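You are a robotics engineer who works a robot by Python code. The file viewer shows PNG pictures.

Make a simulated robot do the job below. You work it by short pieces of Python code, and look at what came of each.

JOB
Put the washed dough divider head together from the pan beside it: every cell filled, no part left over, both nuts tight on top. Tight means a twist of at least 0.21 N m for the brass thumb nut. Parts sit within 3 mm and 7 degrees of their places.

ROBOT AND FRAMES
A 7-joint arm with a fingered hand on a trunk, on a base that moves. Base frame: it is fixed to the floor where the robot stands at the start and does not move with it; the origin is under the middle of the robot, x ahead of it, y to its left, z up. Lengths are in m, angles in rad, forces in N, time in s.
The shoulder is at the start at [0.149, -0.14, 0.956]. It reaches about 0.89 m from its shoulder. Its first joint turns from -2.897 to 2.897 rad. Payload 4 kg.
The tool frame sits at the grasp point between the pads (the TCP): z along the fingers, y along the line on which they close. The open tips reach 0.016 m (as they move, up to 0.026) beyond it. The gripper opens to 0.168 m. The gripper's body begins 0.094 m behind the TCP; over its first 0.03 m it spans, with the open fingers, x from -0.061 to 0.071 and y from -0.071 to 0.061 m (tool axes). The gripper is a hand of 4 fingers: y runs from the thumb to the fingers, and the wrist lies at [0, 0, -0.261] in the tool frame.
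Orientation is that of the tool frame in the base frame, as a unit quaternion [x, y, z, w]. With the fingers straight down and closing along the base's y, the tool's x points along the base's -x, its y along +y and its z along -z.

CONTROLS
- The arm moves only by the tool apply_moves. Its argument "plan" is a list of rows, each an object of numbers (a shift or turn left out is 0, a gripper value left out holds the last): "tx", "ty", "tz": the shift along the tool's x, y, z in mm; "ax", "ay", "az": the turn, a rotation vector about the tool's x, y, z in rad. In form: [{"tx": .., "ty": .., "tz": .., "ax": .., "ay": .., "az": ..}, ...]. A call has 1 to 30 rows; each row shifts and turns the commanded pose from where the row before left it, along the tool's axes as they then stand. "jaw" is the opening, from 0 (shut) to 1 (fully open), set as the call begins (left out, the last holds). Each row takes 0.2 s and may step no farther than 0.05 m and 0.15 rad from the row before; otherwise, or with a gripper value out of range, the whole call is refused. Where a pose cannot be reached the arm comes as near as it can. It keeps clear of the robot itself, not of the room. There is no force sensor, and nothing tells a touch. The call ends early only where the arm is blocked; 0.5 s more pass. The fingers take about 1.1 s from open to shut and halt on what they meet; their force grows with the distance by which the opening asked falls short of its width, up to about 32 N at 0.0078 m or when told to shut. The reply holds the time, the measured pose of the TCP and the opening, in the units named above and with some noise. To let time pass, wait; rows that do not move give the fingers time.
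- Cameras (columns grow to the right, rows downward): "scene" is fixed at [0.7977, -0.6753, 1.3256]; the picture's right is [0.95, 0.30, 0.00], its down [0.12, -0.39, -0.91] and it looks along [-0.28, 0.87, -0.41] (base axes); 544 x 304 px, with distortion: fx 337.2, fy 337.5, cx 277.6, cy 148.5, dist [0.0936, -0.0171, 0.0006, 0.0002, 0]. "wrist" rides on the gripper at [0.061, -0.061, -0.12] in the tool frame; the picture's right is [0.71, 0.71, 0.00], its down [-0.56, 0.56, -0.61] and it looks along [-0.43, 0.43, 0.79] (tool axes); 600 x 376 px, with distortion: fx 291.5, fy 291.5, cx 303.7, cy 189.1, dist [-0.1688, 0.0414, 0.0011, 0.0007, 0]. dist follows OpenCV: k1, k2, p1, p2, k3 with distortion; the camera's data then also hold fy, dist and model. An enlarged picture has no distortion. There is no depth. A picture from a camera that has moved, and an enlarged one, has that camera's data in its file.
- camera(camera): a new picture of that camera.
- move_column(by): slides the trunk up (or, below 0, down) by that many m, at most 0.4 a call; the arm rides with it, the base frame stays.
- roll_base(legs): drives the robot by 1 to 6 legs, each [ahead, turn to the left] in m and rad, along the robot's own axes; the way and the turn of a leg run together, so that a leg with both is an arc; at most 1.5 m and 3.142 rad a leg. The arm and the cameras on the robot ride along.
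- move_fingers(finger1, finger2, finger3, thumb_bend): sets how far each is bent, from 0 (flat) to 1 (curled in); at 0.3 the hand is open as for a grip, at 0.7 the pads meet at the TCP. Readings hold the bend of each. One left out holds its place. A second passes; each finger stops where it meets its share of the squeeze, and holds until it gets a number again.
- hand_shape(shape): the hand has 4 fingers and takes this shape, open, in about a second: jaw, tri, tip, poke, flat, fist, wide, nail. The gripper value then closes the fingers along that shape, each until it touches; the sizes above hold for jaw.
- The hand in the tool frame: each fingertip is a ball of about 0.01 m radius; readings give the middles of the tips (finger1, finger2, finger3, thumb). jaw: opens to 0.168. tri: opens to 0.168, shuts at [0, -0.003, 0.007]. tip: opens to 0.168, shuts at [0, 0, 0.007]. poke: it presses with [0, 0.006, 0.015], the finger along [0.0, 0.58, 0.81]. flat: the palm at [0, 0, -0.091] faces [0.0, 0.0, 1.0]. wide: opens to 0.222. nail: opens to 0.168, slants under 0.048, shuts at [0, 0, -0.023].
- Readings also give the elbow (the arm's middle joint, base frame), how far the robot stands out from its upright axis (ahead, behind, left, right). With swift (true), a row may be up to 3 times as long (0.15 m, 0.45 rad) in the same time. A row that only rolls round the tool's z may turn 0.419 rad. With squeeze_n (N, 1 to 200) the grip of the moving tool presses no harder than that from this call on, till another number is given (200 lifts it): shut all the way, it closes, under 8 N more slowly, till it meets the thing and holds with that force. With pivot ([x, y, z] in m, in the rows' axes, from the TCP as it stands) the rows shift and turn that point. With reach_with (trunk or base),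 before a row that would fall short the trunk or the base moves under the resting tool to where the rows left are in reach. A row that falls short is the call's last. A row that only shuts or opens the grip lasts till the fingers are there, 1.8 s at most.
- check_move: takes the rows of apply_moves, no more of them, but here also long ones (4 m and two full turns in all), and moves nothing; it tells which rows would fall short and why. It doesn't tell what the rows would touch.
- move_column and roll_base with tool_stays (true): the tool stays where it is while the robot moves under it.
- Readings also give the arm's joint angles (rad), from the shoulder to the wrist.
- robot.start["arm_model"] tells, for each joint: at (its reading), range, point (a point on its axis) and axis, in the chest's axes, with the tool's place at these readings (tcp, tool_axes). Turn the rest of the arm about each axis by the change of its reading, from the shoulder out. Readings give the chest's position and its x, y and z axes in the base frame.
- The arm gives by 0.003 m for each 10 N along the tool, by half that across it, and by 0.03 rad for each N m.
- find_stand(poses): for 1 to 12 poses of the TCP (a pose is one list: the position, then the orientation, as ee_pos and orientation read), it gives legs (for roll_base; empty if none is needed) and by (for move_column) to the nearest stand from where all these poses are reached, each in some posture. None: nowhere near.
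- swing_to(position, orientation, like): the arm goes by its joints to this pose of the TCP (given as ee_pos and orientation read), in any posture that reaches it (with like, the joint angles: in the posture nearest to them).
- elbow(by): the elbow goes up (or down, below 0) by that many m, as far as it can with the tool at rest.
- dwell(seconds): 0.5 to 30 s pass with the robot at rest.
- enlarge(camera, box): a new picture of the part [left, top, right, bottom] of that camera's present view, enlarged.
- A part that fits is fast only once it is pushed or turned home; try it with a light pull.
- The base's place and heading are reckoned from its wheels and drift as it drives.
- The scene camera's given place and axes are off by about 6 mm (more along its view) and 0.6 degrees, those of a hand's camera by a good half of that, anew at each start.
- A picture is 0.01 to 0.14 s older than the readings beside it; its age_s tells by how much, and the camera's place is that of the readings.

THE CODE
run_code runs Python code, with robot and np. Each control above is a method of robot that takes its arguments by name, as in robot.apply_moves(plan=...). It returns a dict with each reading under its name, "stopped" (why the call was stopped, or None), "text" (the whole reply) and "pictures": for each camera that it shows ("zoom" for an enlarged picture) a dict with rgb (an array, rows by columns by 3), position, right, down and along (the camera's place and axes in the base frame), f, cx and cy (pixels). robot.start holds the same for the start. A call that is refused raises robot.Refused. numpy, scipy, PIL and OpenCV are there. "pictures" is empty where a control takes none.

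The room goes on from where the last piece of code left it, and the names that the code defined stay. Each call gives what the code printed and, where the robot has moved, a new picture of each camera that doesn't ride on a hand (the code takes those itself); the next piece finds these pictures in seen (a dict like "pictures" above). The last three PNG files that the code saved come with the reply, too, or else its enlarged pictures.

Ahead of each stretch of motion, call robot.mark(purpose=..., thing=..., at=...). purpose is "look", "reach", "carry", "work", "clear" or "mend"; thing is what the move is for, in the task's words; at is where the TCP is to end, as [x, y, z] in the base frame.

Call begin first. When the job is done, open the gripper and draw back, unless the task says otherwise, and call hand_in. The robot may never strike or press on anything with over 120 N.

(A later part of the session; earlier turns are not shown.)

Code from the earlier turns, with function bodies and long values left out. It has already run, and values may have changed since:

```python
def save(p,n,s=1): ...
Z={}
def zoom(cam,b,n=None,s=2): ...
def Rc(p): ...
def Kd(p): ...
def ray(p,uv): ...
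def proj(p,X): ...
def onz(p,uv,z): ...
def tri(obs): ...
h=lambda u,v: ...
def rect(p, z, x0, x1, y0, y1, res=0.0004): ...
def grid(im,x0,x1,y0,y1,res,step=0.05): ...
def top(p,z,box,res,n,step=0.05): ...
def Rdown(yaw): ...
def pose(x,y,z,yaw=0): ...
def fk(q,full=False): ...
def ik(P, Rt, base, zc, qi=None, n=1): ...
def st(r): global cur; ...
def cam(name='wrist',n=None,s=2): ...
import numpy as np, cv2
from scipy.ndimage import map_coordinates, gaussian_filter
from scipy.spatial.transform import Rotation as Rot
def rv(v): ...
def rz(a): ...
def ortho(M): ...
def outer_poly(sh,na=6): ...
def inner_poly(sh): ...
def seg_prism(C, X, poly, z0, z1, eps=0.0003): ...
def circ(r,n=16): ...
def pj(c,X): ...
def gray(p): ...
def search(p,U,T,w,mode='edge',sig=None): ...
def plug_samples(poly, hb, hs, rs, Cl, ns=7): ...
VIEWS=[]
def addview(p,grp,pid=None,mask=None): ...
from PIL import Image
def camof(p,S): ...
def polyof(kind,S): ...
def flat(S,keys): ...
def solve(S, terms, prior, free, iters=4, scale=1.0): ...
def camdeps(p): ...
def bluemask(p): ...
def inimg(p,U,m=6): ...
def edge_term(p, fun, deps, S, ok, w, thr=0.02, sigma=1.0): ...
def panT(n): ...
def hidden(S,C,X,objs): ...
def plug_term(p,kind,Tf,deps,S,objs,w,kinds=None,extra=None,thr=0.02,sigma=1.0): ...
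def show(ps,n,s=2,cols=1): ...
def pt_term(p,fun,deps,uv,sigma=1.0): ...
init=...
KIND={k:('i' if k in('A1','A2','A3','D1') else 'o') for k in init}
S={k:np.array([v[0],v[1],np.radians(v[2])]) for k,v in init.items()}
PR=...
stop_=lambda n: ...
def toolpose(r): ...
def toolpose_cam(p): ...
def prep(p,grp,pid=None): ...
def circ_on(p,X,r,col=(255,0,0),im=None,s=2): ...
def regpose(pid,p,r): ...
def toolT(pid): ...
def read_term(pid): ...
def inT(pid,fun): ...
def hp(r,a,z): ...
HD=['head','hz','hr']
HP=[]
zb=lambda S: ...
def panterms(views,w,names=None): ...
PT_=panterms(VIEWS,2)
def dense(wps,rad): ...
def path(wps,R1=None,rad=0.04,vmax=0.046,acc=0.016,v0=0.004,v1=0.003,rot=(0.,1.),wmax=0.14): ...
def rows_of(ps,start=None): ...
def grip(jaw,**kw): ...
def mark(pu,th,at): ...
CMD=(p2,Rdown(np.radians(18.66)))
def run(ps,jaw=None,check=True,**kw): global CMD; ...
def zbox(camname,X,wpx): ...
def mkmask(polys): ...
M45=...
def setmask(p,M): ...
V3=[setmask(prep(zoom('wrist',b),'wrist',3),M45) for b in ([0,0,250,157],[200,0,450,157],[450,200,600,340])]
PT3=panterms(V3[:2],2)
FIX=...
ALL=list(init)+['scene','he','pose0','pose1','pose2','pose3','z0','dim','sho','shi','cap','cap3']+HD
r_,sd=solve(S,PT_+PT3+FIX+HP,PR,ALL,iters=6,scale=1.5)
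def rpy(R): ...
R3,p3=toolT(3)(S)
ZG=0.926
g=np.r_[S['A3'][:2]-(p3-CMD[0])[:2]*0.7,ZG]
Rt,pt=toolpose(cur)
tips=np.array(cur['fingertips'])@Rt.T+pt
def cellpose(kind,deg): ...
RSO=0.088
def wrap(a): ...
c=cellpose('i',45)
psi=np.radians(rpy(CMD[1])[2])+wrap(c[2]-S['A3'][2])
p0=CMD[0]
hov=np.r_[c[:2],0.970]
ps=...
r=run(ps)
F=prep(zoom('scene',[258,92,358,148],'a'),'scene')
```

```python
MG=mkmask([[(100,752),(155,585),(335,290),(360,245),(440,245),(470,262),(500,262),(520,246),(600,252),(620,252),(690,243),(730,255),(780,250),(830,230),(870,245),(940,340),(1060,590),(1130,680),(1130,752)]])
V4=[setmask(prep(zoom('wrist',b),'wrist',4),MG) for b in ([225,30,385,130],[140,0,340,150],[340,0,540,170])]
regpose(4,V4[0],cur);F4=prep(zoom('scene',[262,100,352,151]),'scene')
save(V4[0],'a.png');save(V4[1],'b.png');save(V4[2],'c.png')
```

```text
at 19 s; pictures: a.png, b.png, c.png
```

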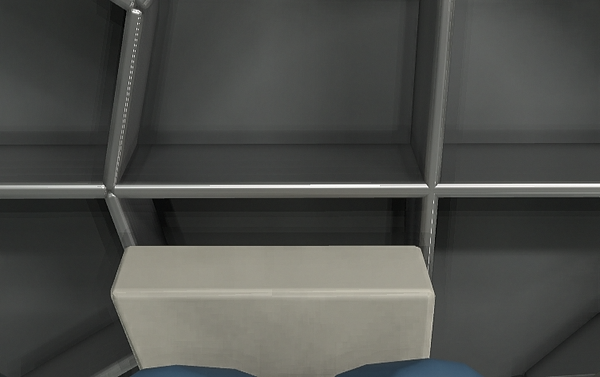

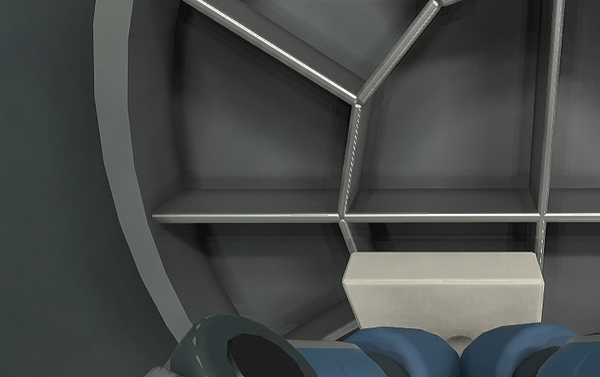

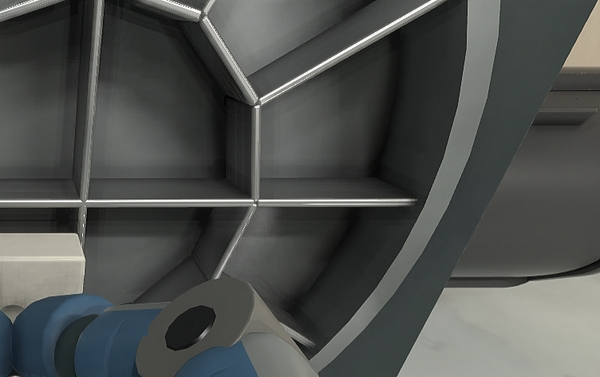

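```python
src4=r'''
def search(p,U,T,w,pol=None,sig=None):
    g=gray(p); N=np.c_[-T[:,1],T[:,0]]; s=np.arange(-w-1,w+1.01,0.5)
    prof=0
    for a in (-1.5,0,1.5):
        Q=U[:,None,:]+s[None,:,None]*N[:,None,:]+a*T[:,None,:]
        prof=prof+map_coordinates(g,[Q[...,1],Q[...,0]],order=1,mode='nearest')/3
    G=(prof[:,4:]-prof[:,:-4])/2; ss=s[2:-2]
    G=np.abs(G) if pol is None else np.maximum(G*np.sign((pol*N).sum(1))[:,None],0)
    Gw=G*np.exp(-ss**2/(2*(sig or w)**2))
    k=np.clip(Gw.argmax(1),1,len(ss)-2); i=np.arange(len(U))
    a,b,c=G[i,k-1],G[i,k],G[i,k+1]
    den=a-2*b+c; off=np.where(den<-1e-9,0.5*(a-c)/np.where(den<-1e-9,den,-1),0)
    ok=(b>=a)&(b>=c)
    return ss[k]+0.5*np.clip(off,-1,1),np.where(ok,b,0),N
def edge_term(p,fun,deps,S,ok,w,thr=0.02,sigma=1.0,inside=None):
    c=camof(p,S);X,T=fun(S,c);U=pj(c,X);ok=ok&inimg(p,U)&((X-c[1])@c[0][:,2]>0.02)
    if ok.sum()<3: return None
    t=pj(c,X[ok]+1e-4*T[ok])-U[ok];t/=np.linalg.norm(t,axis=1)[:,None]+1e-12
    pol=None if inside is None else pj(c,X[ok]+1e-4*inside[ok])-U[ok]
    s,g,N=search(p,U[ok],t,w,pol);good=g>thr
    idx=np.where(ok)[0][good];M=(U[ok]+s[:,None]*N)[good];N=N[good]
    p.setdefault('dbg',[]).append((U[ok],M))
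    def f(S):
        c=camof(p,S);return ((pj(c,fun(S,c)[0][idx])-M)*N).sum(1)/sigma
    return (f,deps+camdeps(p))
def head_geo(S,C):
    r12,Ri,Ro,Rs,rst=S['hr'];zb,zr,zl,zs=S['hz'];rb=S['rb'][0];ph=S['head'][2];o=np.r_[S['head'][:2],0]
    e=lambda a:np.array([np.cos(ph+np.radians(a)),np.sin(ph+np.radians(a)),0])
    X=[];T=[];t=np.linspace(.12,.88,7)[:,None];t2=np.linspace(.2,.8,4)[:,None]
    for k in range(12):
        a=30*k;segs=[(r12*e(a),Ri*e(a),t),(r12*e(a),r12*e(a+30),t2)]+([(0*e(a),r12*e(a),t)] if k%3==0 else [])
        for A,B,tt in segs: X.append(o+A+tt*(B-A));T.append(np.tile((B-A)/np.linalg.norm(B-A),(len(tt),1)))
    X=np.vstack(X)+[0,0,zb-rb];T=np.vstack(T);v=X-C;n=np.cross(v,T);n/=np.linalg.norm(n,axis=1)[:,None];n*=np.sign(n[:,2:3]+1e-9)
    X=X+rb*n;I=-n;K=[np.zeros(len(X))]
    a=np.arange(96)*2*np.pi/96;E=np.c_[np.cos(a),np.sin(a),0*a];Tn=np.c_[-np.sin(a),np.cos(a),0*a]
    X=[X,o+Ri*E+[0,0,zr],o+Ro*E+[0,0,zr]];T=[T,Tn,Tn];I=[I,E,-E];K+=[np.full(96,1),np.full(96,2)]
    return np.vstack(X),np.vstack(T),np.vstack(I),np.concatenate(K)
def stud_geo(S,C,which=(-90,90),z0=0.003,z1=0.036):
    r12,Ri,Ro,Rs,rst=S['hr'];zb,zr,zl,zs=S['hz'];X=[];T=[]
    for a in which:
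        aa=S['head'][2]+np.radians(a);b=S['head'][:2]+Rs*np.array([np.cos(aa),np.sin(aa)]);d=C[:2]-b;L=np.linalg.norm(d);a0=np.arctan2(d[1],d[0]);da=np.arccos(rst/L)
        for sg in (-1,1): X.append(np.c_[np.tile(b+rst*np.array([np.cos(a0+sg*da),np.sin(a0+sg*da)]),(10,1)),zl+np.linspace(z0,z1,10)]);T.append(np.tile([0,0,1.],(10,1)))
    return np.vstack(X),np.vstack(T)
def head_terms(p,S,objs,w,studs=True,thr=0.03):
    c=camof(p,S);X,T,I,K=head_geo(S,c[1]);ok=~hidden(S,c[1],X,objs)
    # blades hidden by the near rim
    zr=S['hz'][1];t=(zr-X[:,2])/(c[1][2]-X[:,2]);Q=X+t[:,None]*(c[1]-X)
    ok&=(K>0)|(np.linalg.norm(Q[:,:2]-S['head'][:2],axis=1)<S['hr'][1]-.001)
    out=[edge_term(p,lambda S,c:head_geo(S,c[1])[:2],['head','hz','hr','rb'],S,ok&(K==0),w,thr,1.0,I),
         edge_term(p,lambda S,c:head_geo(S,c[1])[:2],['head','hz','hr'],S,ok&(K>0),w,thr,1.5,I)]
    if studs:
        X,T=stud_geo(S,c[1]);out.append(edge_term(p,lambda S,c:stud_geo(S,c[1]),['head','hz','hr'],S,~hidden(S,c[1],X,objs),w,0.02))
    return [t for t in out if t]
def freeT(n): return lambda S:(rv(np.r_[S[n][3:5],0])@rz(S[n][5]),S[n][:3])
'''
open('/workdir/runs/start0/vis3.py','w').write(src4); exec(src4)
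S['rb']=np.array([.0011]);S['hz'][1]=0.9075
R4,p4=toolT(4)(S)
S['H1']=np.r_[p4[:2],0.872+(0.9718-0.9284),0,0,c[2]]
PR['H1']=(S['H1'].copy(),[.003,.003,.003,.02,.02,.03])
hobj=[('i',freeT('H1'))]
def hov_terms(Vs,w,kind,name,objs):
    terms=[]
    for p in Vs:
        p['dbg']=[];terms+=head_terms(p,S,objs,w)
        t=plug_term(p,kind,freeT(name),[name],S,objs,w,kinds=[0,1,2,3,4,5])
        if t: terms.append(t)
    return terms
for w in (10,7,5,3):
    t4=hov_terms(V4+[F4],w,'i','H1',hobj)
    for p in (Z['head2'],V3[2]): p['dbg']=[];t4+=head_terms(p,S,[],min(w,4))
    r_,sd=solve(S,t4+HP+[read_term(4)],{**PR,'pose4':(np.zeros(6),[.002]*3+[.005]*3)},['pose4','H1','rb']+HD,iters=2,scale=w/3)
    print(w,len(r_),np.median(np.abs(r_)))
for k in ['pose4','H1','rb']+HD: print(k,(S[k]*1000).round(2),(sd[k]*1000).round(2))
show([V4[0],F4],'f1');show(V4[1:],'f2')
```

```text
10 1077 0.24618440207490058
7 1126 0.2088660454383641
5 1124 0.1986476469474816
3 1086 0.18093513816006407
pose4 [-0.8  -0.27 -0.5  -0.14 -0.05 -1.02] [0.26 0.56 0.22 1.88 1.08 0.93]
H1 [561.4  522.2  914.92  -1.27 -14.36 832.84] [0.2  0.51 0.23 3.72 8.31 3.85]
rb [1.47] [0.05]
head [538.52 492.68  55.98] [0.11 0.51 0.73]
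hz [904.6  908.52 905.69 963.79] [0.2  0.19 0.51 0.53]
hr [ 58.81 113.42 121.53 144.13   3.88] [0.07 0.1  0.11 0.67 0.09]
at 19 s; pictures: f1.png, f2.png
```

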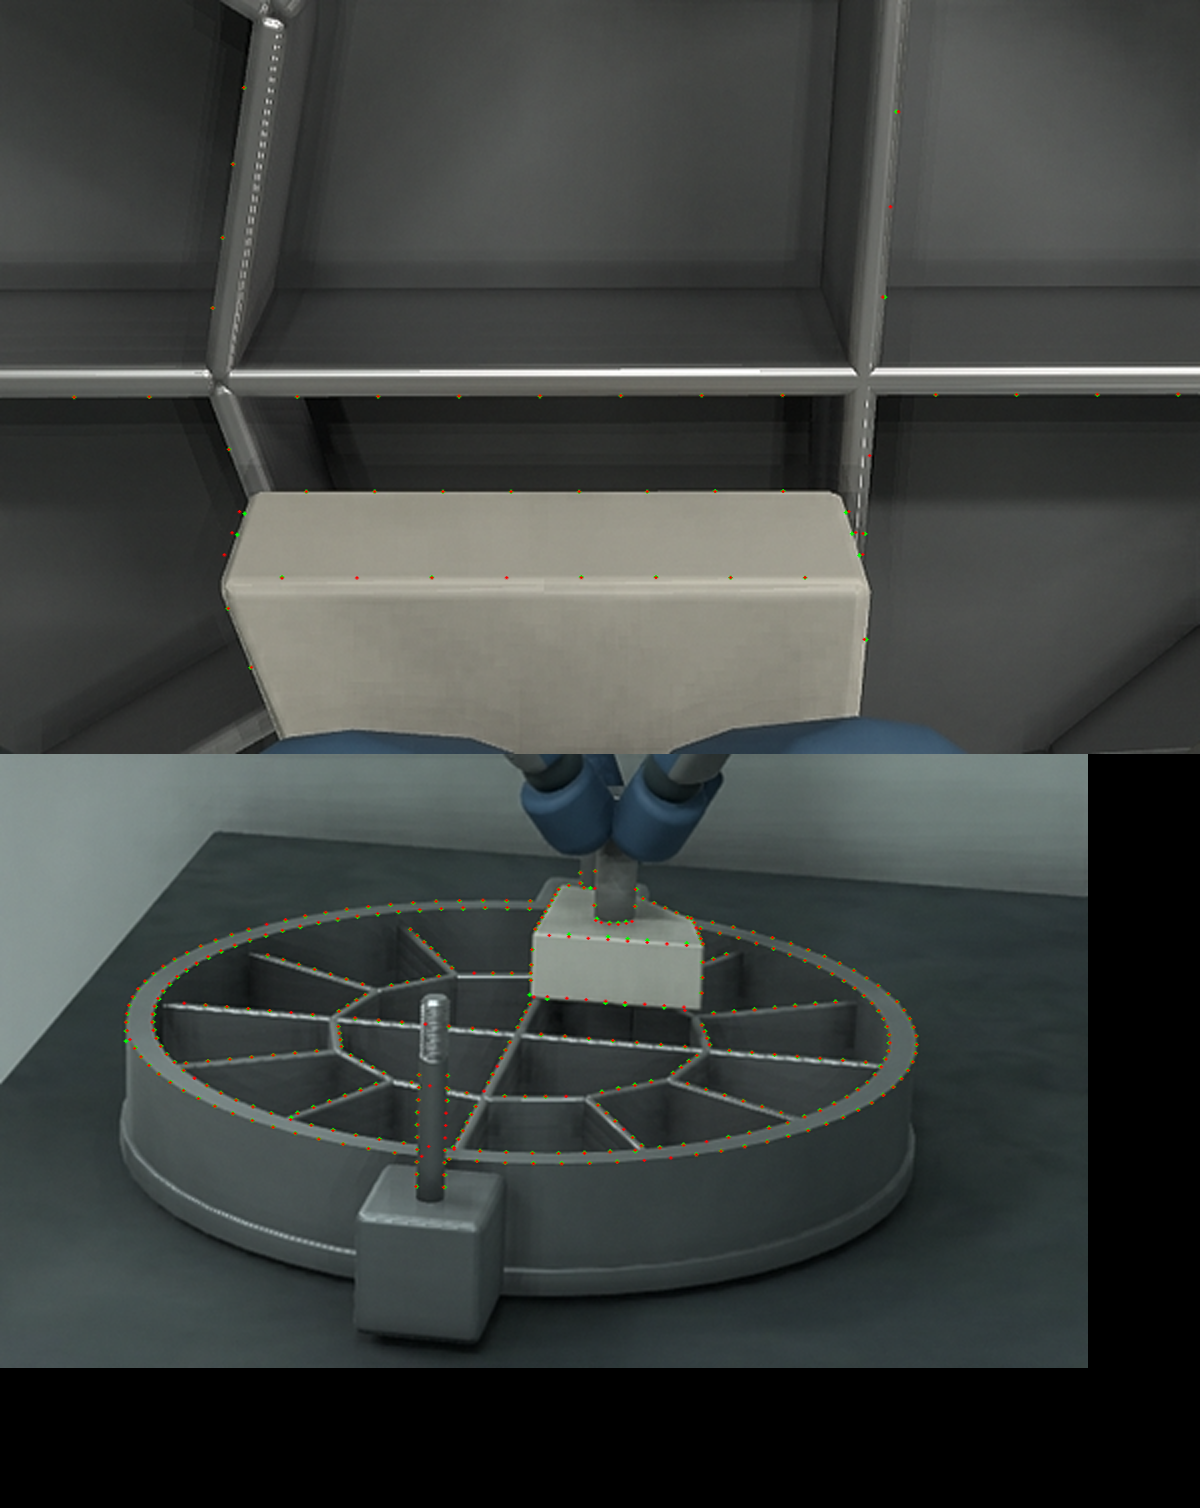

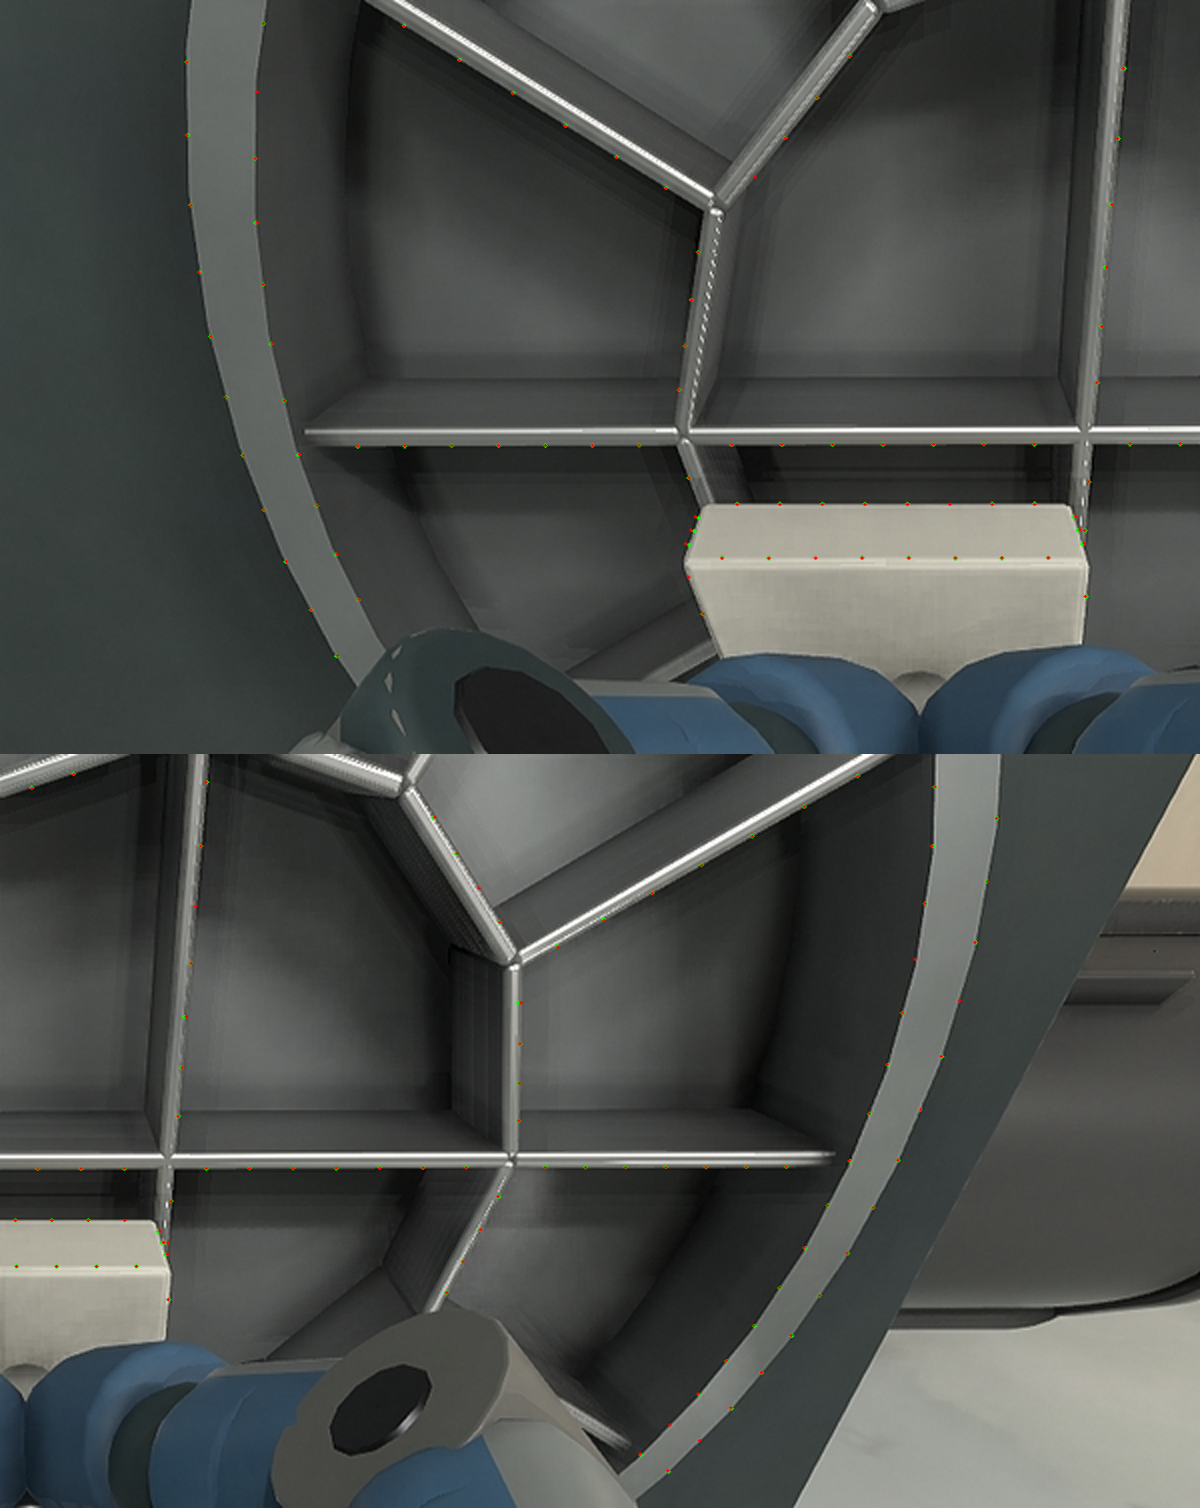

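```python
S['sho']=np.array([.0593,.1123,.00246,.0883]);PR['sho']=(S['sho'].copy(),[.0001,.003,.003,.003])
PT_=panterms(VIEWS,2);PT3=panterms(V3[:2],2)
FIX.append(read_term(4))
ALL=list(init)+['scene','he','pose0','pose1','pose2','pose3','pose4','z0','dim','sho','shi','cap','cap3','H1','rb']+HD
r_,sd=solve(S,PT_+PT3+FIX+HP[18:23]+t4,PR,ALL,iters=6,scale=1.0)
for k in ['scene','he','pose0','pose1','pose2','pose3','pose4','z0','dim','sho','shi','cap','cap3','H1','rb']+HD: print(k,(S[k]*1000).round(2),(sd[k]*1000).round(2))
RSO=S['sho'][3]
c=cellpose('i',45);print('cell',c,'d',(c[:2]-S['H1'][:2])*1000,np.degrees(c[2]-S['H1'][5]),'gap',S['H1'][2]-S['hz'][0])
R4,p4=toolT(4)(S);print(p4,rpy(R4),CMD[0],rpy(CMD[1]))
Rh,th=freeT('H1')(S);print('plug in tool',R4.T@(th-p4)*1000,R4.T@(th+Rh[:,2]*0.05-p4)*1000)
# floor height from the blade foot
for z in (0.872,0.876,0.88):
    print(z,pj(camof(V4[0],S),np.array([np.r_[S['head'][:2]+rz(S['head'][2])[:2,:2]@[0.03,-0.0013],z]])))
```

```text
scene [-4.11 -3.47  2.53  4.68  7.5  -0.94] [1.29 1.87 2.08 0.32 1.2  0.62]
he [ 0.03  2.3   2.3  -1.43 -1.54 -2.58] [0.26 1.27 1.61 0.97 1.18 1.31]
pose0 [-0.07  0.23  0.14  0.23  3.42 -0.75] [0.66 0.71 0.32 1.02 1.07 0.95]
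pose1 [-0.32 -0.07  0.31  1.21  0.6   0.34] [0.34 0.34 0.27 1.01 1.   0.85]
pose2 [ 0.18  0.43  0.26 -0.31 -1.7   0.63] [0.34 0.33 0.27 1.02 0.95 0.85]
pose3 [-0.28 -0.55  0.04 -0.85  0.83 -0.51] [0.33 0.31 0.33 0.92 1.01 0.84]
pose4 [ 0.03 -0.13 -0.29 -0.24 -0.35 -0.45] [0.45 0.45 0.31 1.49 1.12 1.11]
z0 [871.65] [2.08]
dim [19.86 61.09  6.33] [0.06 0.15 0.02]
sho [ 59.29 112.42   2.43  88.37] [0.1  0.16 0.04 0.12]
shi [ 2.27 54.11 34.28] [0.38 0.49 0.54]
cap [ 76.46  11.15 -56.21  11.68] [0.36 0.62 2.06 0.59]
cap3 [ 63.56 -49.83] [0.34 2.1 ]
H1 [562.29 522.25 915.12  -1.89 -15.37 830.69] [0.55 0.62 2.02 3.69 8.28 4.06]
rb [1.49] [0.06]
head [539.3  492.69  54.23] [0.51 0.6  1.51]
hz [904.85 908.73 905.9  964.01] [2.01 2.01 2.07 2.07]
hr [ 58.83 113.53 121.65 144.15   3.89] [0.13 0.21 0.22 0.69 0.09]
cell [0.56219579 0.51820839 0.83962995] d [-0.09087704 -4.04349986] 0.5122300307959443 gap 0.010271790049749763
[0.56240441 0.52174179 0.97127619] [ 0.21813549  0.25187644 47.9447936 ] [0.56123154 0.52132048 0.97      ] [ 0.          0.         48.14622739]
plug in tool [-0.54675064  0.2153134  56.15729615] [0.11734256 1.03951198 6.16850064]
0.872 [[269.18547972 136.53600251]]
0.876 [[268.83288034 141.65581401]]
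0.88 [[268.46912769 146.93757316]]
at 19 s; pictures: none, as the robot has not moved
```

```python
PLACED={}   # name -> (kind, deg)
ZF=0.878
def placed_objs():
    out=[]
    for n,(k,d) in PLACED.items():
        c=cellpose(k,d);out.append((k,(lambda S,c=c:(rz(c[2]),np.r_[c[:2],ZF]))))
    return out
PID=[4]
def wviews(boxes,M):
    PID[0]+=1;pid=PID[0]
    V=[setmask(prep(zoom('wrist',b),'wrist',pid),M) for b in boxes];regpose(pid,V[0],cur);return V,pid
def zoom(cam,b,n=None,s=2):
    p=robot.enlarge(camera=cam,box=[int(x) for x in b])['pictures']['zoom']
    if n: save(p,n+'.png',s)
    return p
def measure(kind,deg,yaw0,dz=0.0562,pic=True):
    V,pid=wviews(([225,30,385,130],[90,0,330,150],[310,0,550,150]),MG)
    F=prep(zoom('scene',[262,100,352,151]),'scene');key='pose%d'%pid
    pr={**PR,key:(np.zeros(6),[.001]*3+[.003]*3)}
    R,p=toolT(pid)(S);S['H']=np.r_[p+R@[0,0,dz],0,0,yaw0]
    objs=placed_objs()+[(kind,freeT('H'))]
    for w in (9,5):
        t=[]
        for v in V[1:]: v['dbg']=[];t+=head_terms(v,S,objs,w)
        solve(S,t+[read_term(pid)],pr,[key],iters=2,scale=w/3)
    R,p=toolT(pid)(S);S['H']=np.r_[p+R@[0,0,dz],0,0,yaw0];pr['H']=(S['H'].copy(),[.003,.003,.003,.015,.015,.05])
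    for w in (12,8,5,3,2.5):
        t=[];tp=[]
        for v in V+[F]:
            v['dbg']=[]
            if v is not F: t+=head_terms(v,S,objs,min(w,4))
            q=plug_term(v,kind,freeT('H'),['H'],S,objs,w if v is not F else max(2.5,w*.5),kinds=[0,1,2,3,4,5])
            if q: tp.append(q)
        r_,sd=solve(S,t+tp+[read_term(pid)],pr,[key,'H'],iters=2,scale=w/3)
    rp=np.concatenate([f(S) for f,_ in tp]);c=cellpose(kind,deg);H=S['H'];R,p=toolT(pid)(S)
    d=np.r_[c[:2]-H[:2],wrap(c[2]-H[5])];gap=H[2]-S['hz'][0]
    print('   fit n',len(r_),len(rp),'med',np.median(np.abs(r_)).round(2),np.median(np.abs(rp)).round(2),'| to cell mm',(d[:2]*1000).round(2),'deg',np.degrees(d[2]).round(2),'gap',round(gap*1000,1),'tilt',np.degrees(H[3:5]).round(1),'sd',(sd['H']*1000).round(1))
    print('   hand true-cmd',((p-CMD[0])*1000).round(1),(rpy(R)-rpy(CMD[1])).round(2),'plug in tool',(R.T@(H[:3]-p)*1000).round(1))
    if pic: show([V[0],F],'m',s=2)
    return d,gap,np.median(np.abs(rp)),len(rp)
def yawof(): return np.radians(rpy(CMD[1])[2])
d=np.r_[c[:2]-S['H1'][:2],c[2]-S['H1'][5]]
p0=CMD[0];mark('carry','inner plug',p0+[d[0],d[1],-0.037])
r=run([(p0+[d[0]*.7,d[1]*.7,-0.004],Rdown(yawof()+d[2]*.7)),(p0+[d[0],d[1],-0.008],Rdown(yawof()+d[2]))])
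d,gap,_,_=measure('i',45,c[2])
```

```text
t 20.1 stop None pos [0.5624 0.5174 0.9626] rpy [ 0.2   0.16 48.52] w 0.0053 q [ 0.14 -1.    0.58  1.39 -0.01  1.17 -1.22] zc 1.103
   rows 2 read-cmd mm [1.3 0.1 0.6] mrad [ 0.2  4.5 -2.4]
   fit n 238 88 med 0.17 0.15 | to cell mm [0.08 0.33] deg -0.24 gap 1.7 tilt [-0.2 -0.3] sd [0.2 0.1 0.2 3.5 8.8 4. ]
   hand true-cmd [1.3 0.2 0.6] [ 0.24  0.26 -0.19] plug in tool [-0.3  0.3 56. ]
at 20 s; pictures: scene, m.png
```

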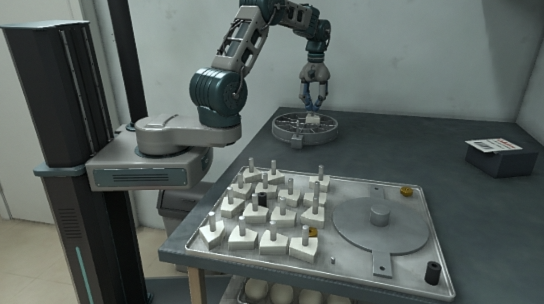

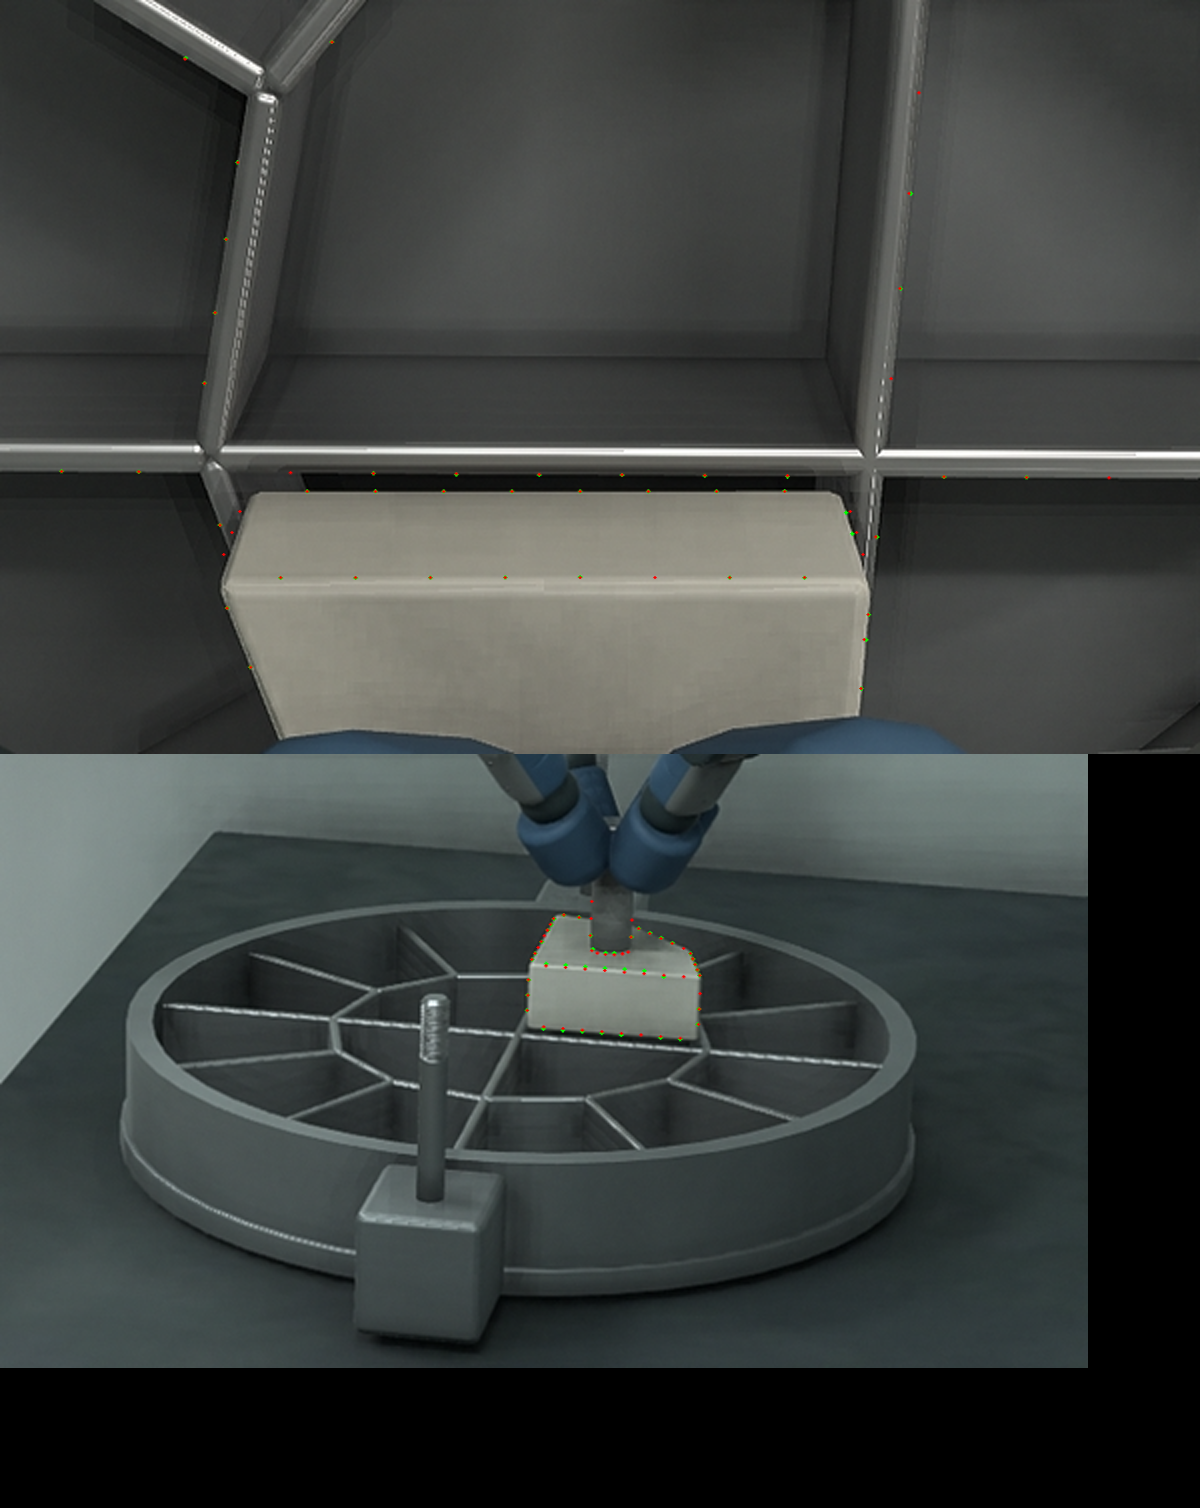

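```python
def insert(d,gap,extra=0.0):
    p0=CMD[0];depth=gap+S['hz'][0]-ZF+extra;y=yawof()+d[2];q=p0+[d[0],d[1],0]
    big=np.hypot(d[0],d[1])>0.0008 or abs(d[2])>0.02
    zs=([max(gap-0.003,0)*0.7,max(gap-0.001,0)] if big else [])+[gap+0.003,gap+0.012,gap+0.021,depth]
    mark('carry','plug',q-[0,0,depth])
    return run([(q-[0,0,z],Rdown(y)) for z in zs])
r=insert(d,gap);print(r['fingertips'])
V=zoom('wrist',[225,30,385,130],'a');F=zoom('scene',[262,100,352,151],'b')
```

```text
t 21.5 stop None pos [0.5637 0.5175 0.9348] rpy [ 0.2   0.16 48.52] w 0.0052 q [ 0.15 -1.01  0.62  1.42 -0.01  1.1  -1.22] zc 1.103
   rows 4 read-cmd mm [ 2.5 -0.1  1.3] mrad [0.2 4.5 1.8]
[[0.013, 0.0001, 0.0063], [-0.0002, 0.0153, 0.0068], [-0.0135, -0.0006, 0.0056], [-0.0002, -0.0104, 0.007]]
at 21 s; pictures: scene, a.png, b.png
```

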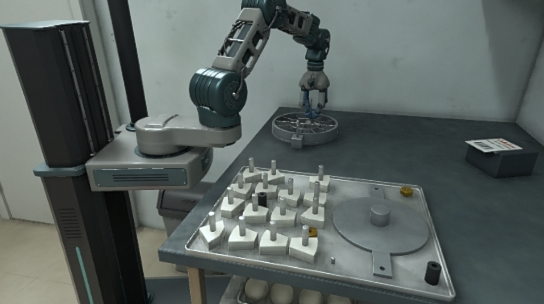

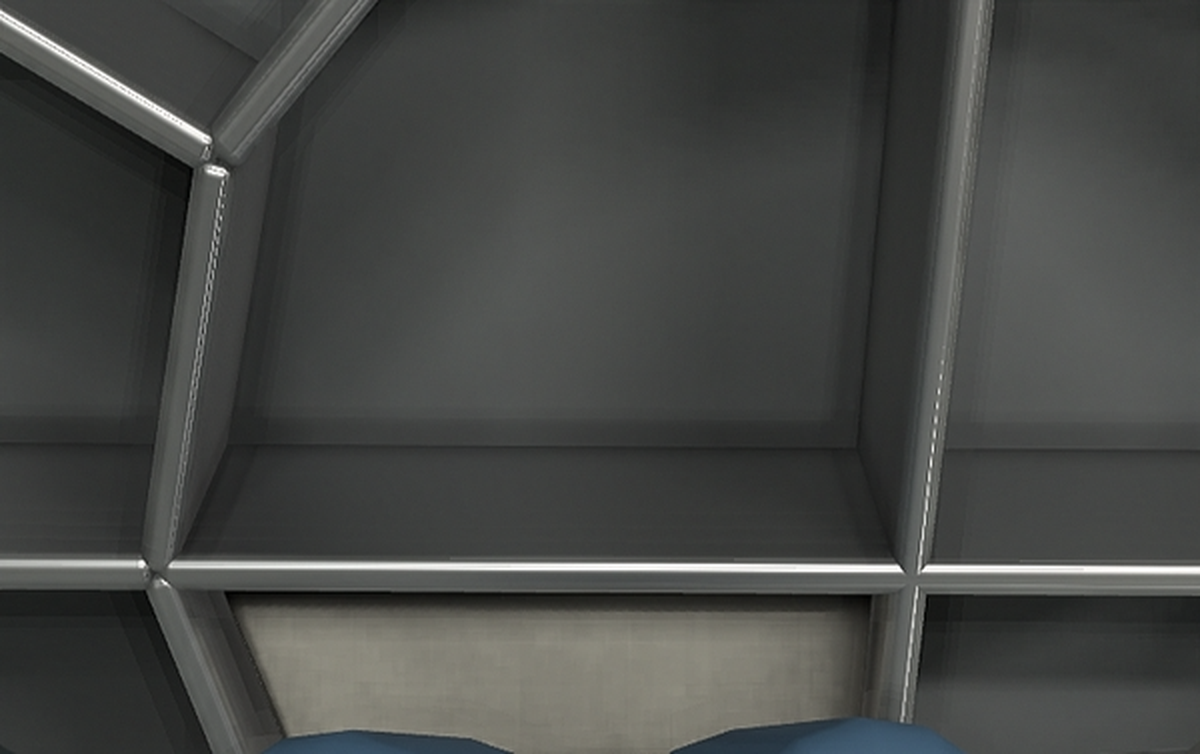

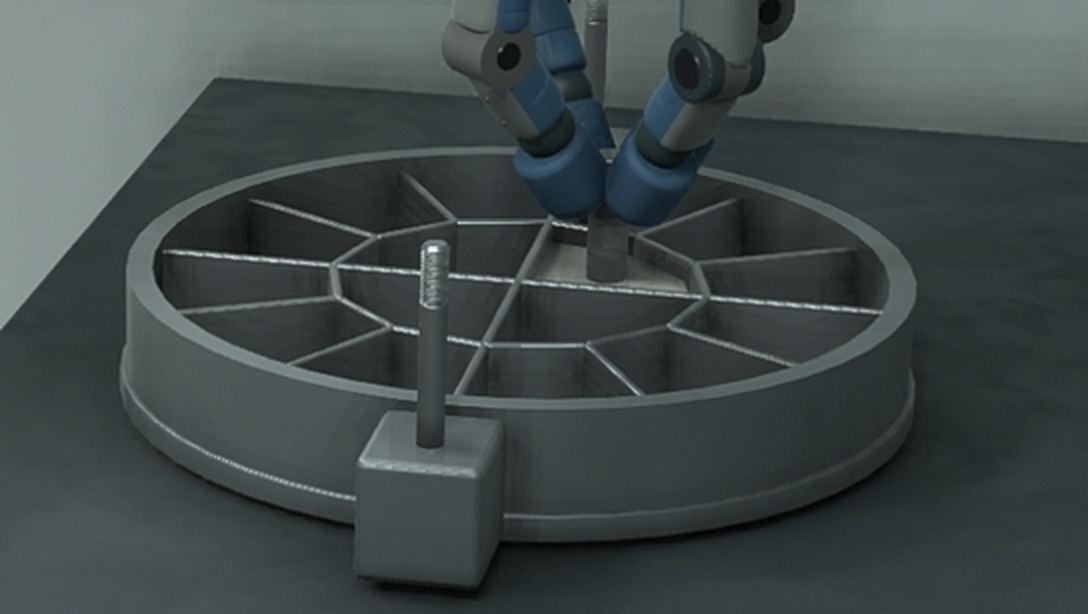

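```python
INPAN=set(init)-{'A3'};PLACED['A3']=('i',45)
OPEN=0.040/0.168
OFFP=np.array([0.0,0.0005,0.0]);OFFH=np.array([0.0012,0.0003,0.0])
LOOSE={'s1':('s',np.array([.5555,-.030,.872])),'n1':('n',np.array([.688,-.11,.872]))}
def pan_objs(): return [(KIND[n],panT(n)) for n in INPAN]+[(k,(lambda S,t=t:(np.eye(3),t))) for k,t in LOOSE.values()]
def reach(n,psi,release=True):
    p0=CMD[0];g=np.r_[S[n][:2],ZG]-OFFP
    ps=path([np.r_[p0[:2],1.0],np.r_[g[:2],0.995],g],Rdown(psi),rad=[0.04,0.04],rot=(35,-35))
    mark('reach',('inner' if KIND[n]=='i' else 'outer')+' plug',g)
    return run(ps)
def release(jaw=None,thing='plug'):
    mark('clear',thing,CMD[0]);return grip(OPEN if jaw is None else jaw)
def pickcheck(n,pic=False):
    V,pid=wviews(([0,0,300,188],[210,20,400,140],[300,0,600,188]),M45);key='pose%d'%pid
    S['Q']=S[n].copy();ob=pan_objs();pr={**PR,key:(np.zeros(6),[.001]*3+[.003]*3),'Q':(S[n].copy(),[.001,.001,.02])}
    for w in (10,6,3):
        t=[]
        for v in V:
            v['dbg']=[]
            for m in INPAN:
                q=plug_term(v,KIND[m],panT('Q' if m==n else m),['Q'] if m==n else [],S,ob,w if v is V[1] else max(2.5,w*.6))
                if q: t.append(q)
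        r_,sd=solve(S,t+[read_term(pid)],pr,[key,'Q'],iters=2,scale=w/3)
    R,p=toolT(pid)(S);tip=p+R@[0,0,0.007];d=S['Q'][:2]-tip[:2]
    print('   pick n',len(r_),'med',np.median(np.abs(r_)).round(2),'stem-tips mm',(d*1000).round(1),'true-cmd',((p-CMD[0])*1000).round(1),(rpy(R)-rpy(CMD[1])).round(2),'plug moved',((S['Q']-S[n])*1000).round(1))
    if pic: show([V[1]],'k',s=1)
    return d,p[2]-S['z0'][0]
release()
r=reach('A1',S['A1'][2]-np.pi)
d,dz=pickcheck('A1',True);zoom('scene',[262,100,352,151],'b');
```

```text
t 22.6 stop None pos [0.5635 0.5175 0.9353] rpy [ 0.2   0.16 48.52] w 0.0407 q [ 0.15 -1.01  0.62  1.42 -0.01  1.1  -1.22] zc 1.103
   tips [[28.5, 0.1, 6.4], [-0.1, 30.1, 6.0], [-30.0, -0.4, 5.9], [0.4, -30.2, 6.5]]
t 26.1 stop None pos [0.4815 0.0933 0.9265] rpy [ 0.11 -0.    4.01] w 0.0408 q [ 1.35 -1.81 -0.11  2.48 -0.    0.77 -0.85] zc 1.104
   rows 15 read-cmd mm [0.6 2.4 0.5] mrad [2.  0.1 0.2]
   pick n 199 med 0.43 stem-tips mm [-0.9 -1.2] true-cmd [1.1 1.8 1.4] [ 0.17 -0.    0.15] plug moved [ 0.1  0.1 -8.3]
at 26 s; pictures: scene, k.png, b.png
```

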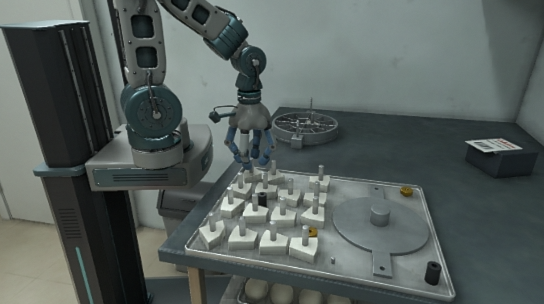

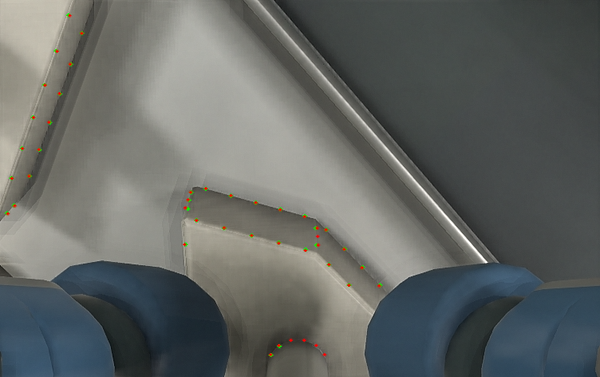

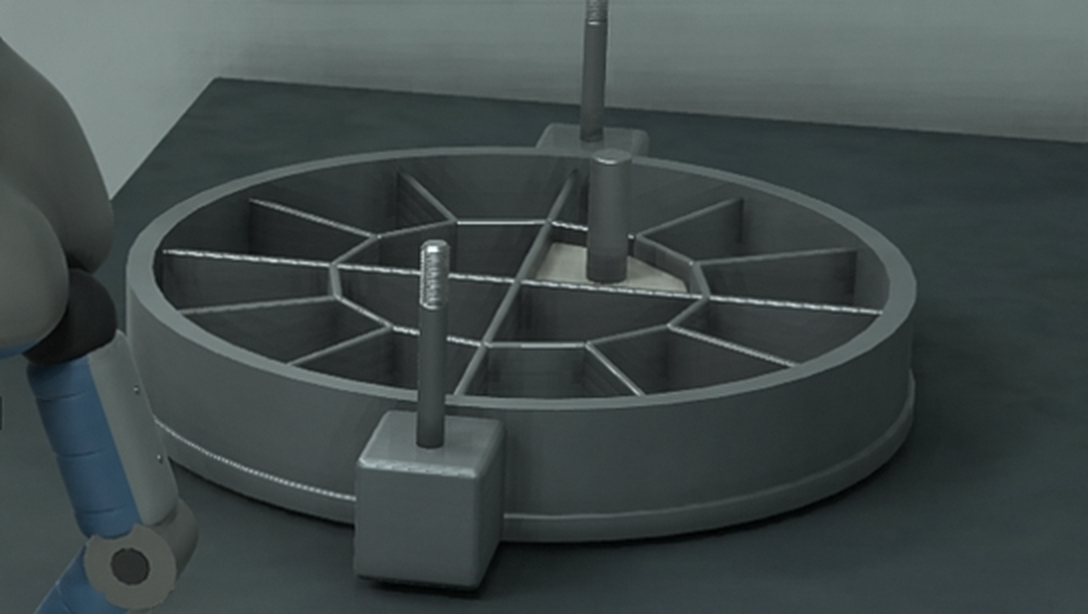

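```python
def carry(n,deg,dz,gap=0.006):
    k=KIND[n];c=cellpose(k,deg);psi=yawof()+wrap(c[2]-S[n][2]);p0=CMD[0]
    hov=np.r_[c[:2],S['hz'][0]+gap+dz]-OFFH-[0,0,0.0008];u=hov[:2]-p0[:2];u/=np.linalg.norm(u)
    mark('carry',('inner' if k=='i' else 'outer')+' plug',hov-[0,0,gap+0.027])
    ps=path([np.r_[p0[:2],1.035],np.r_[hov[:2],1.04],hov],Rdown(psi),rad=[0.05,0.04],rot=(65,-45))
    r=run(ps);INPAN.discard(n);return c
r=grip(0,squeeze_n=12)
c=carry('A1',225,dz)
d,gap,med,nn=measure('i',225,c[2],dz)
```

```text
t 27.9 stop None pos [0.4819 0.0935 0.9262] rpy [ 0.11 -0.    4.01] w 0.0118 q [ 1.35 -1.81 -0.11  2.48 -0.    0.77 -0.85] zc 1.104
   tips [[15.7, 0.5, 7.6], [0.0, 14.8, 5.8], [-13.0, -0.4, 7.4], [-0.2, -14.7, 6.2]]
t 31.2 stop None pos [0.5146 0.4679 0.9649] rpy [2.60e-01 1.00e-02 4.79e+01] w 0.0117 q [ 0.55 -1.52  0.58  1.38 -0.01  1.18 -1.11] zc 1.104
   rows 14 read-cmd mm [-0.6  1.  -0.9] mrad [ 2.8  3.5 -3.6]
   fit n 220 84 med 0.26 0.32 | to cell mm [-0.33 -0.  ] deg 0.62 gap 5.3 tilt [ 0.9 -1.6] sd [0.1 0.1 0.2 4.1 6.  3.4]
   hand true-cmd [-0.3  0.6 -0.5] [ 0.23  0.06 -0.09] plug in tool [-1.1 -1.7 55.1]
at 31 s; pictures: scene, m.png
```

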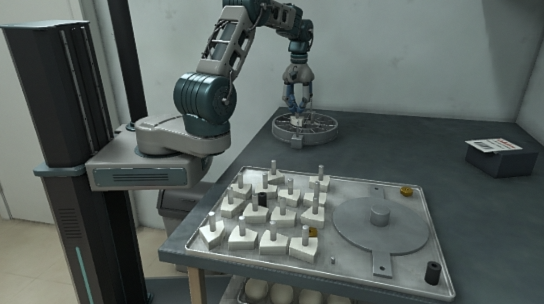

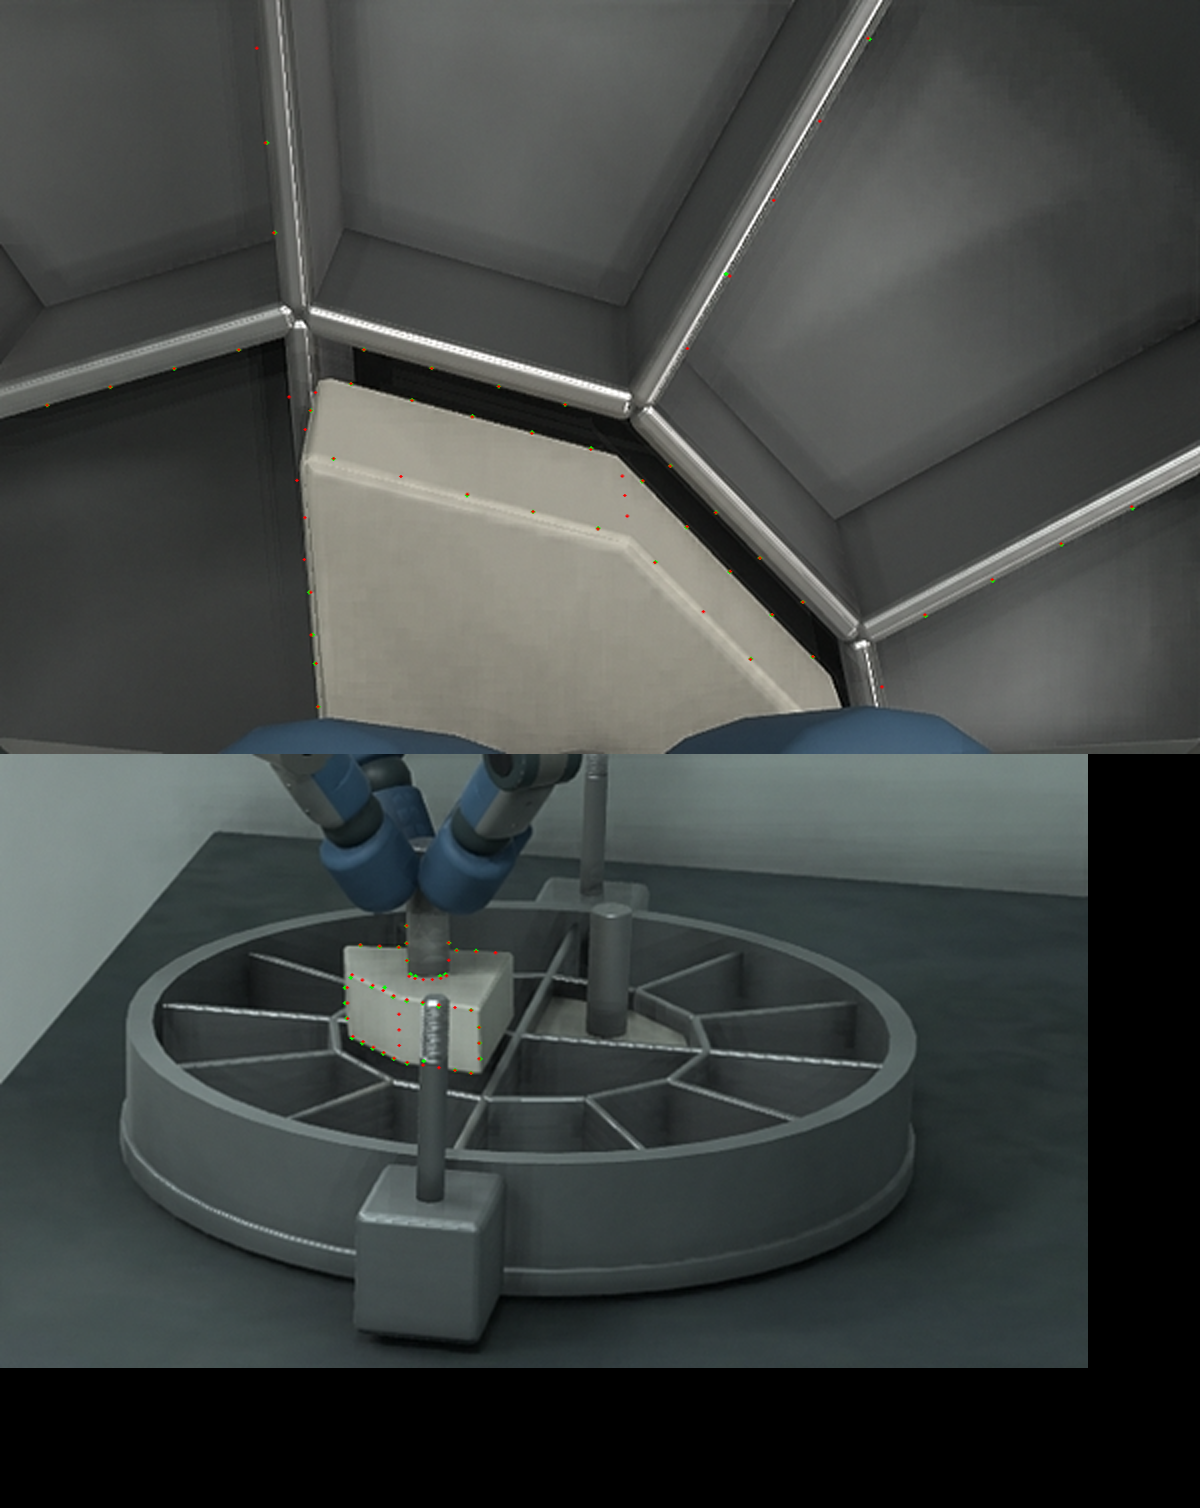

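```python
def insert(d,gap,extra=0.0):
    p0,R0c=CMD;H=S['H'];depth=gap+S['hz'][0]-ZF+extra
    tl=H[3:5]*(0.85 if np.hypot(*H[3:5])>0.012 else 0)
    Rc_=Rot.from_rotvec([0,0,d[2]])*Rot.from_rotvec(np.r_[-tl,0])
    arm=np.array([0,0,0.055]);q=p0+[d[0],d[1],0]+Rc_.apply(arm)-arm;R=Rc_*R0c
    big=np.linalg.norm(q-p0)>0.0008 or abs(d[2])>0.02
    zs=([max(gap-0.003,0)*0.7,max(gap-0.001,0)] if big else [])+[gap+0.003,gap+0.012,gap+0.021,depth]
    a=zoom('wrist',[256,149,356,212])
    r=run([(q-[0,0,z],R) for z in zs])
    b=zoom('wrist',[256,149,356,212]);F=zoom('scene',[262,100,352,151])
    ga,gb=[cv2.GaussianBlur(x['rgb'].astype(np.float32).mean(2),(0,0),1.5) for x in (a,b)]
    T=ga[115:255,230:370];m=cv2.matchTemplate(gb,T,cv2.TM_CCOEFF_NORMED);_,sc,_,loc=cv2.minMaxLoc(m)
    print('   slip check: shift px',loc[0]-230,loc[1]-115,'score',round(sc,2))
    out=np.zeros((377,600+600+544,3),np.uint8)
    for x,o in ((a,0),(b,600),(F,1200)): im=x['rgb'][:377,:600];out[:im.shape[0],o:o+im.shape[1]]=im
    Image.fromarray(out).save('ins.png')
    return sc>0.8 and abs(loc[0]-230)<12 and abs(loc[1]-115)<12 and r['ee_pos'][2]-CMD[0][2]<0.003
ok=insert(d,gap)
if ok:
    PLACED['A1']=('i',225);release();OFFP=np.array([0.0006,0.0013,0.0])
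    r=reach('A2',S['A2'][2]-np.pi);d,dz=pickcheck('A2',True)
```

```text
t 33.0 stop None pos [0.5168 0.4691 0.9347] rpy [ 0.6   1.61 48.42] w 0.0117 q [ 0.54 -1.49  0.65  1.39 -0.04  1.13 -1.1 ] zc 1.104
   rows 6 read-cmd mm [0.6 1.5 1.1] mrad [-0.1  3.  -5.4]
   slip check: shift px -3 0 score 0.99
t 34.1 stop None pos [0.5167 0.4692 0.9352] rpy [ 0.6   1.61 48.42] w 0.0393 q [ 0.54 -1.49  0.65  1.39 -0.04  1.13 -1.1 ] zc 1.104
   tips [[30.1, 0.0, 6.1], [-0.2, 28.6, 6.7], [-28.6, -1.0, 6.0], [-0.2, -28.7, 7.4]]
t 37.2 stop None pos [0.5427 0.0969 0.9286] rpy [0.13 0.34 3.9 ] w 0.0394 q [ 1.34 -1.66  0.06  2.28 -0.01  0.8  -1.  ] zc 1.103
   rows 13 read-cmd mm [-1.2  2.4  2.6] mrad [1.8 6.1 0.3]
   pick n 202 med 0.33 stem-tips mm [ 0.7 -1. ] true-cmd [0.3 2.3 0.6] [0.16 0.35 0.12] plug moved [ 0.3 -0.  -7.9]
at 37 s; pictures: scene, ins.png, k.png
```

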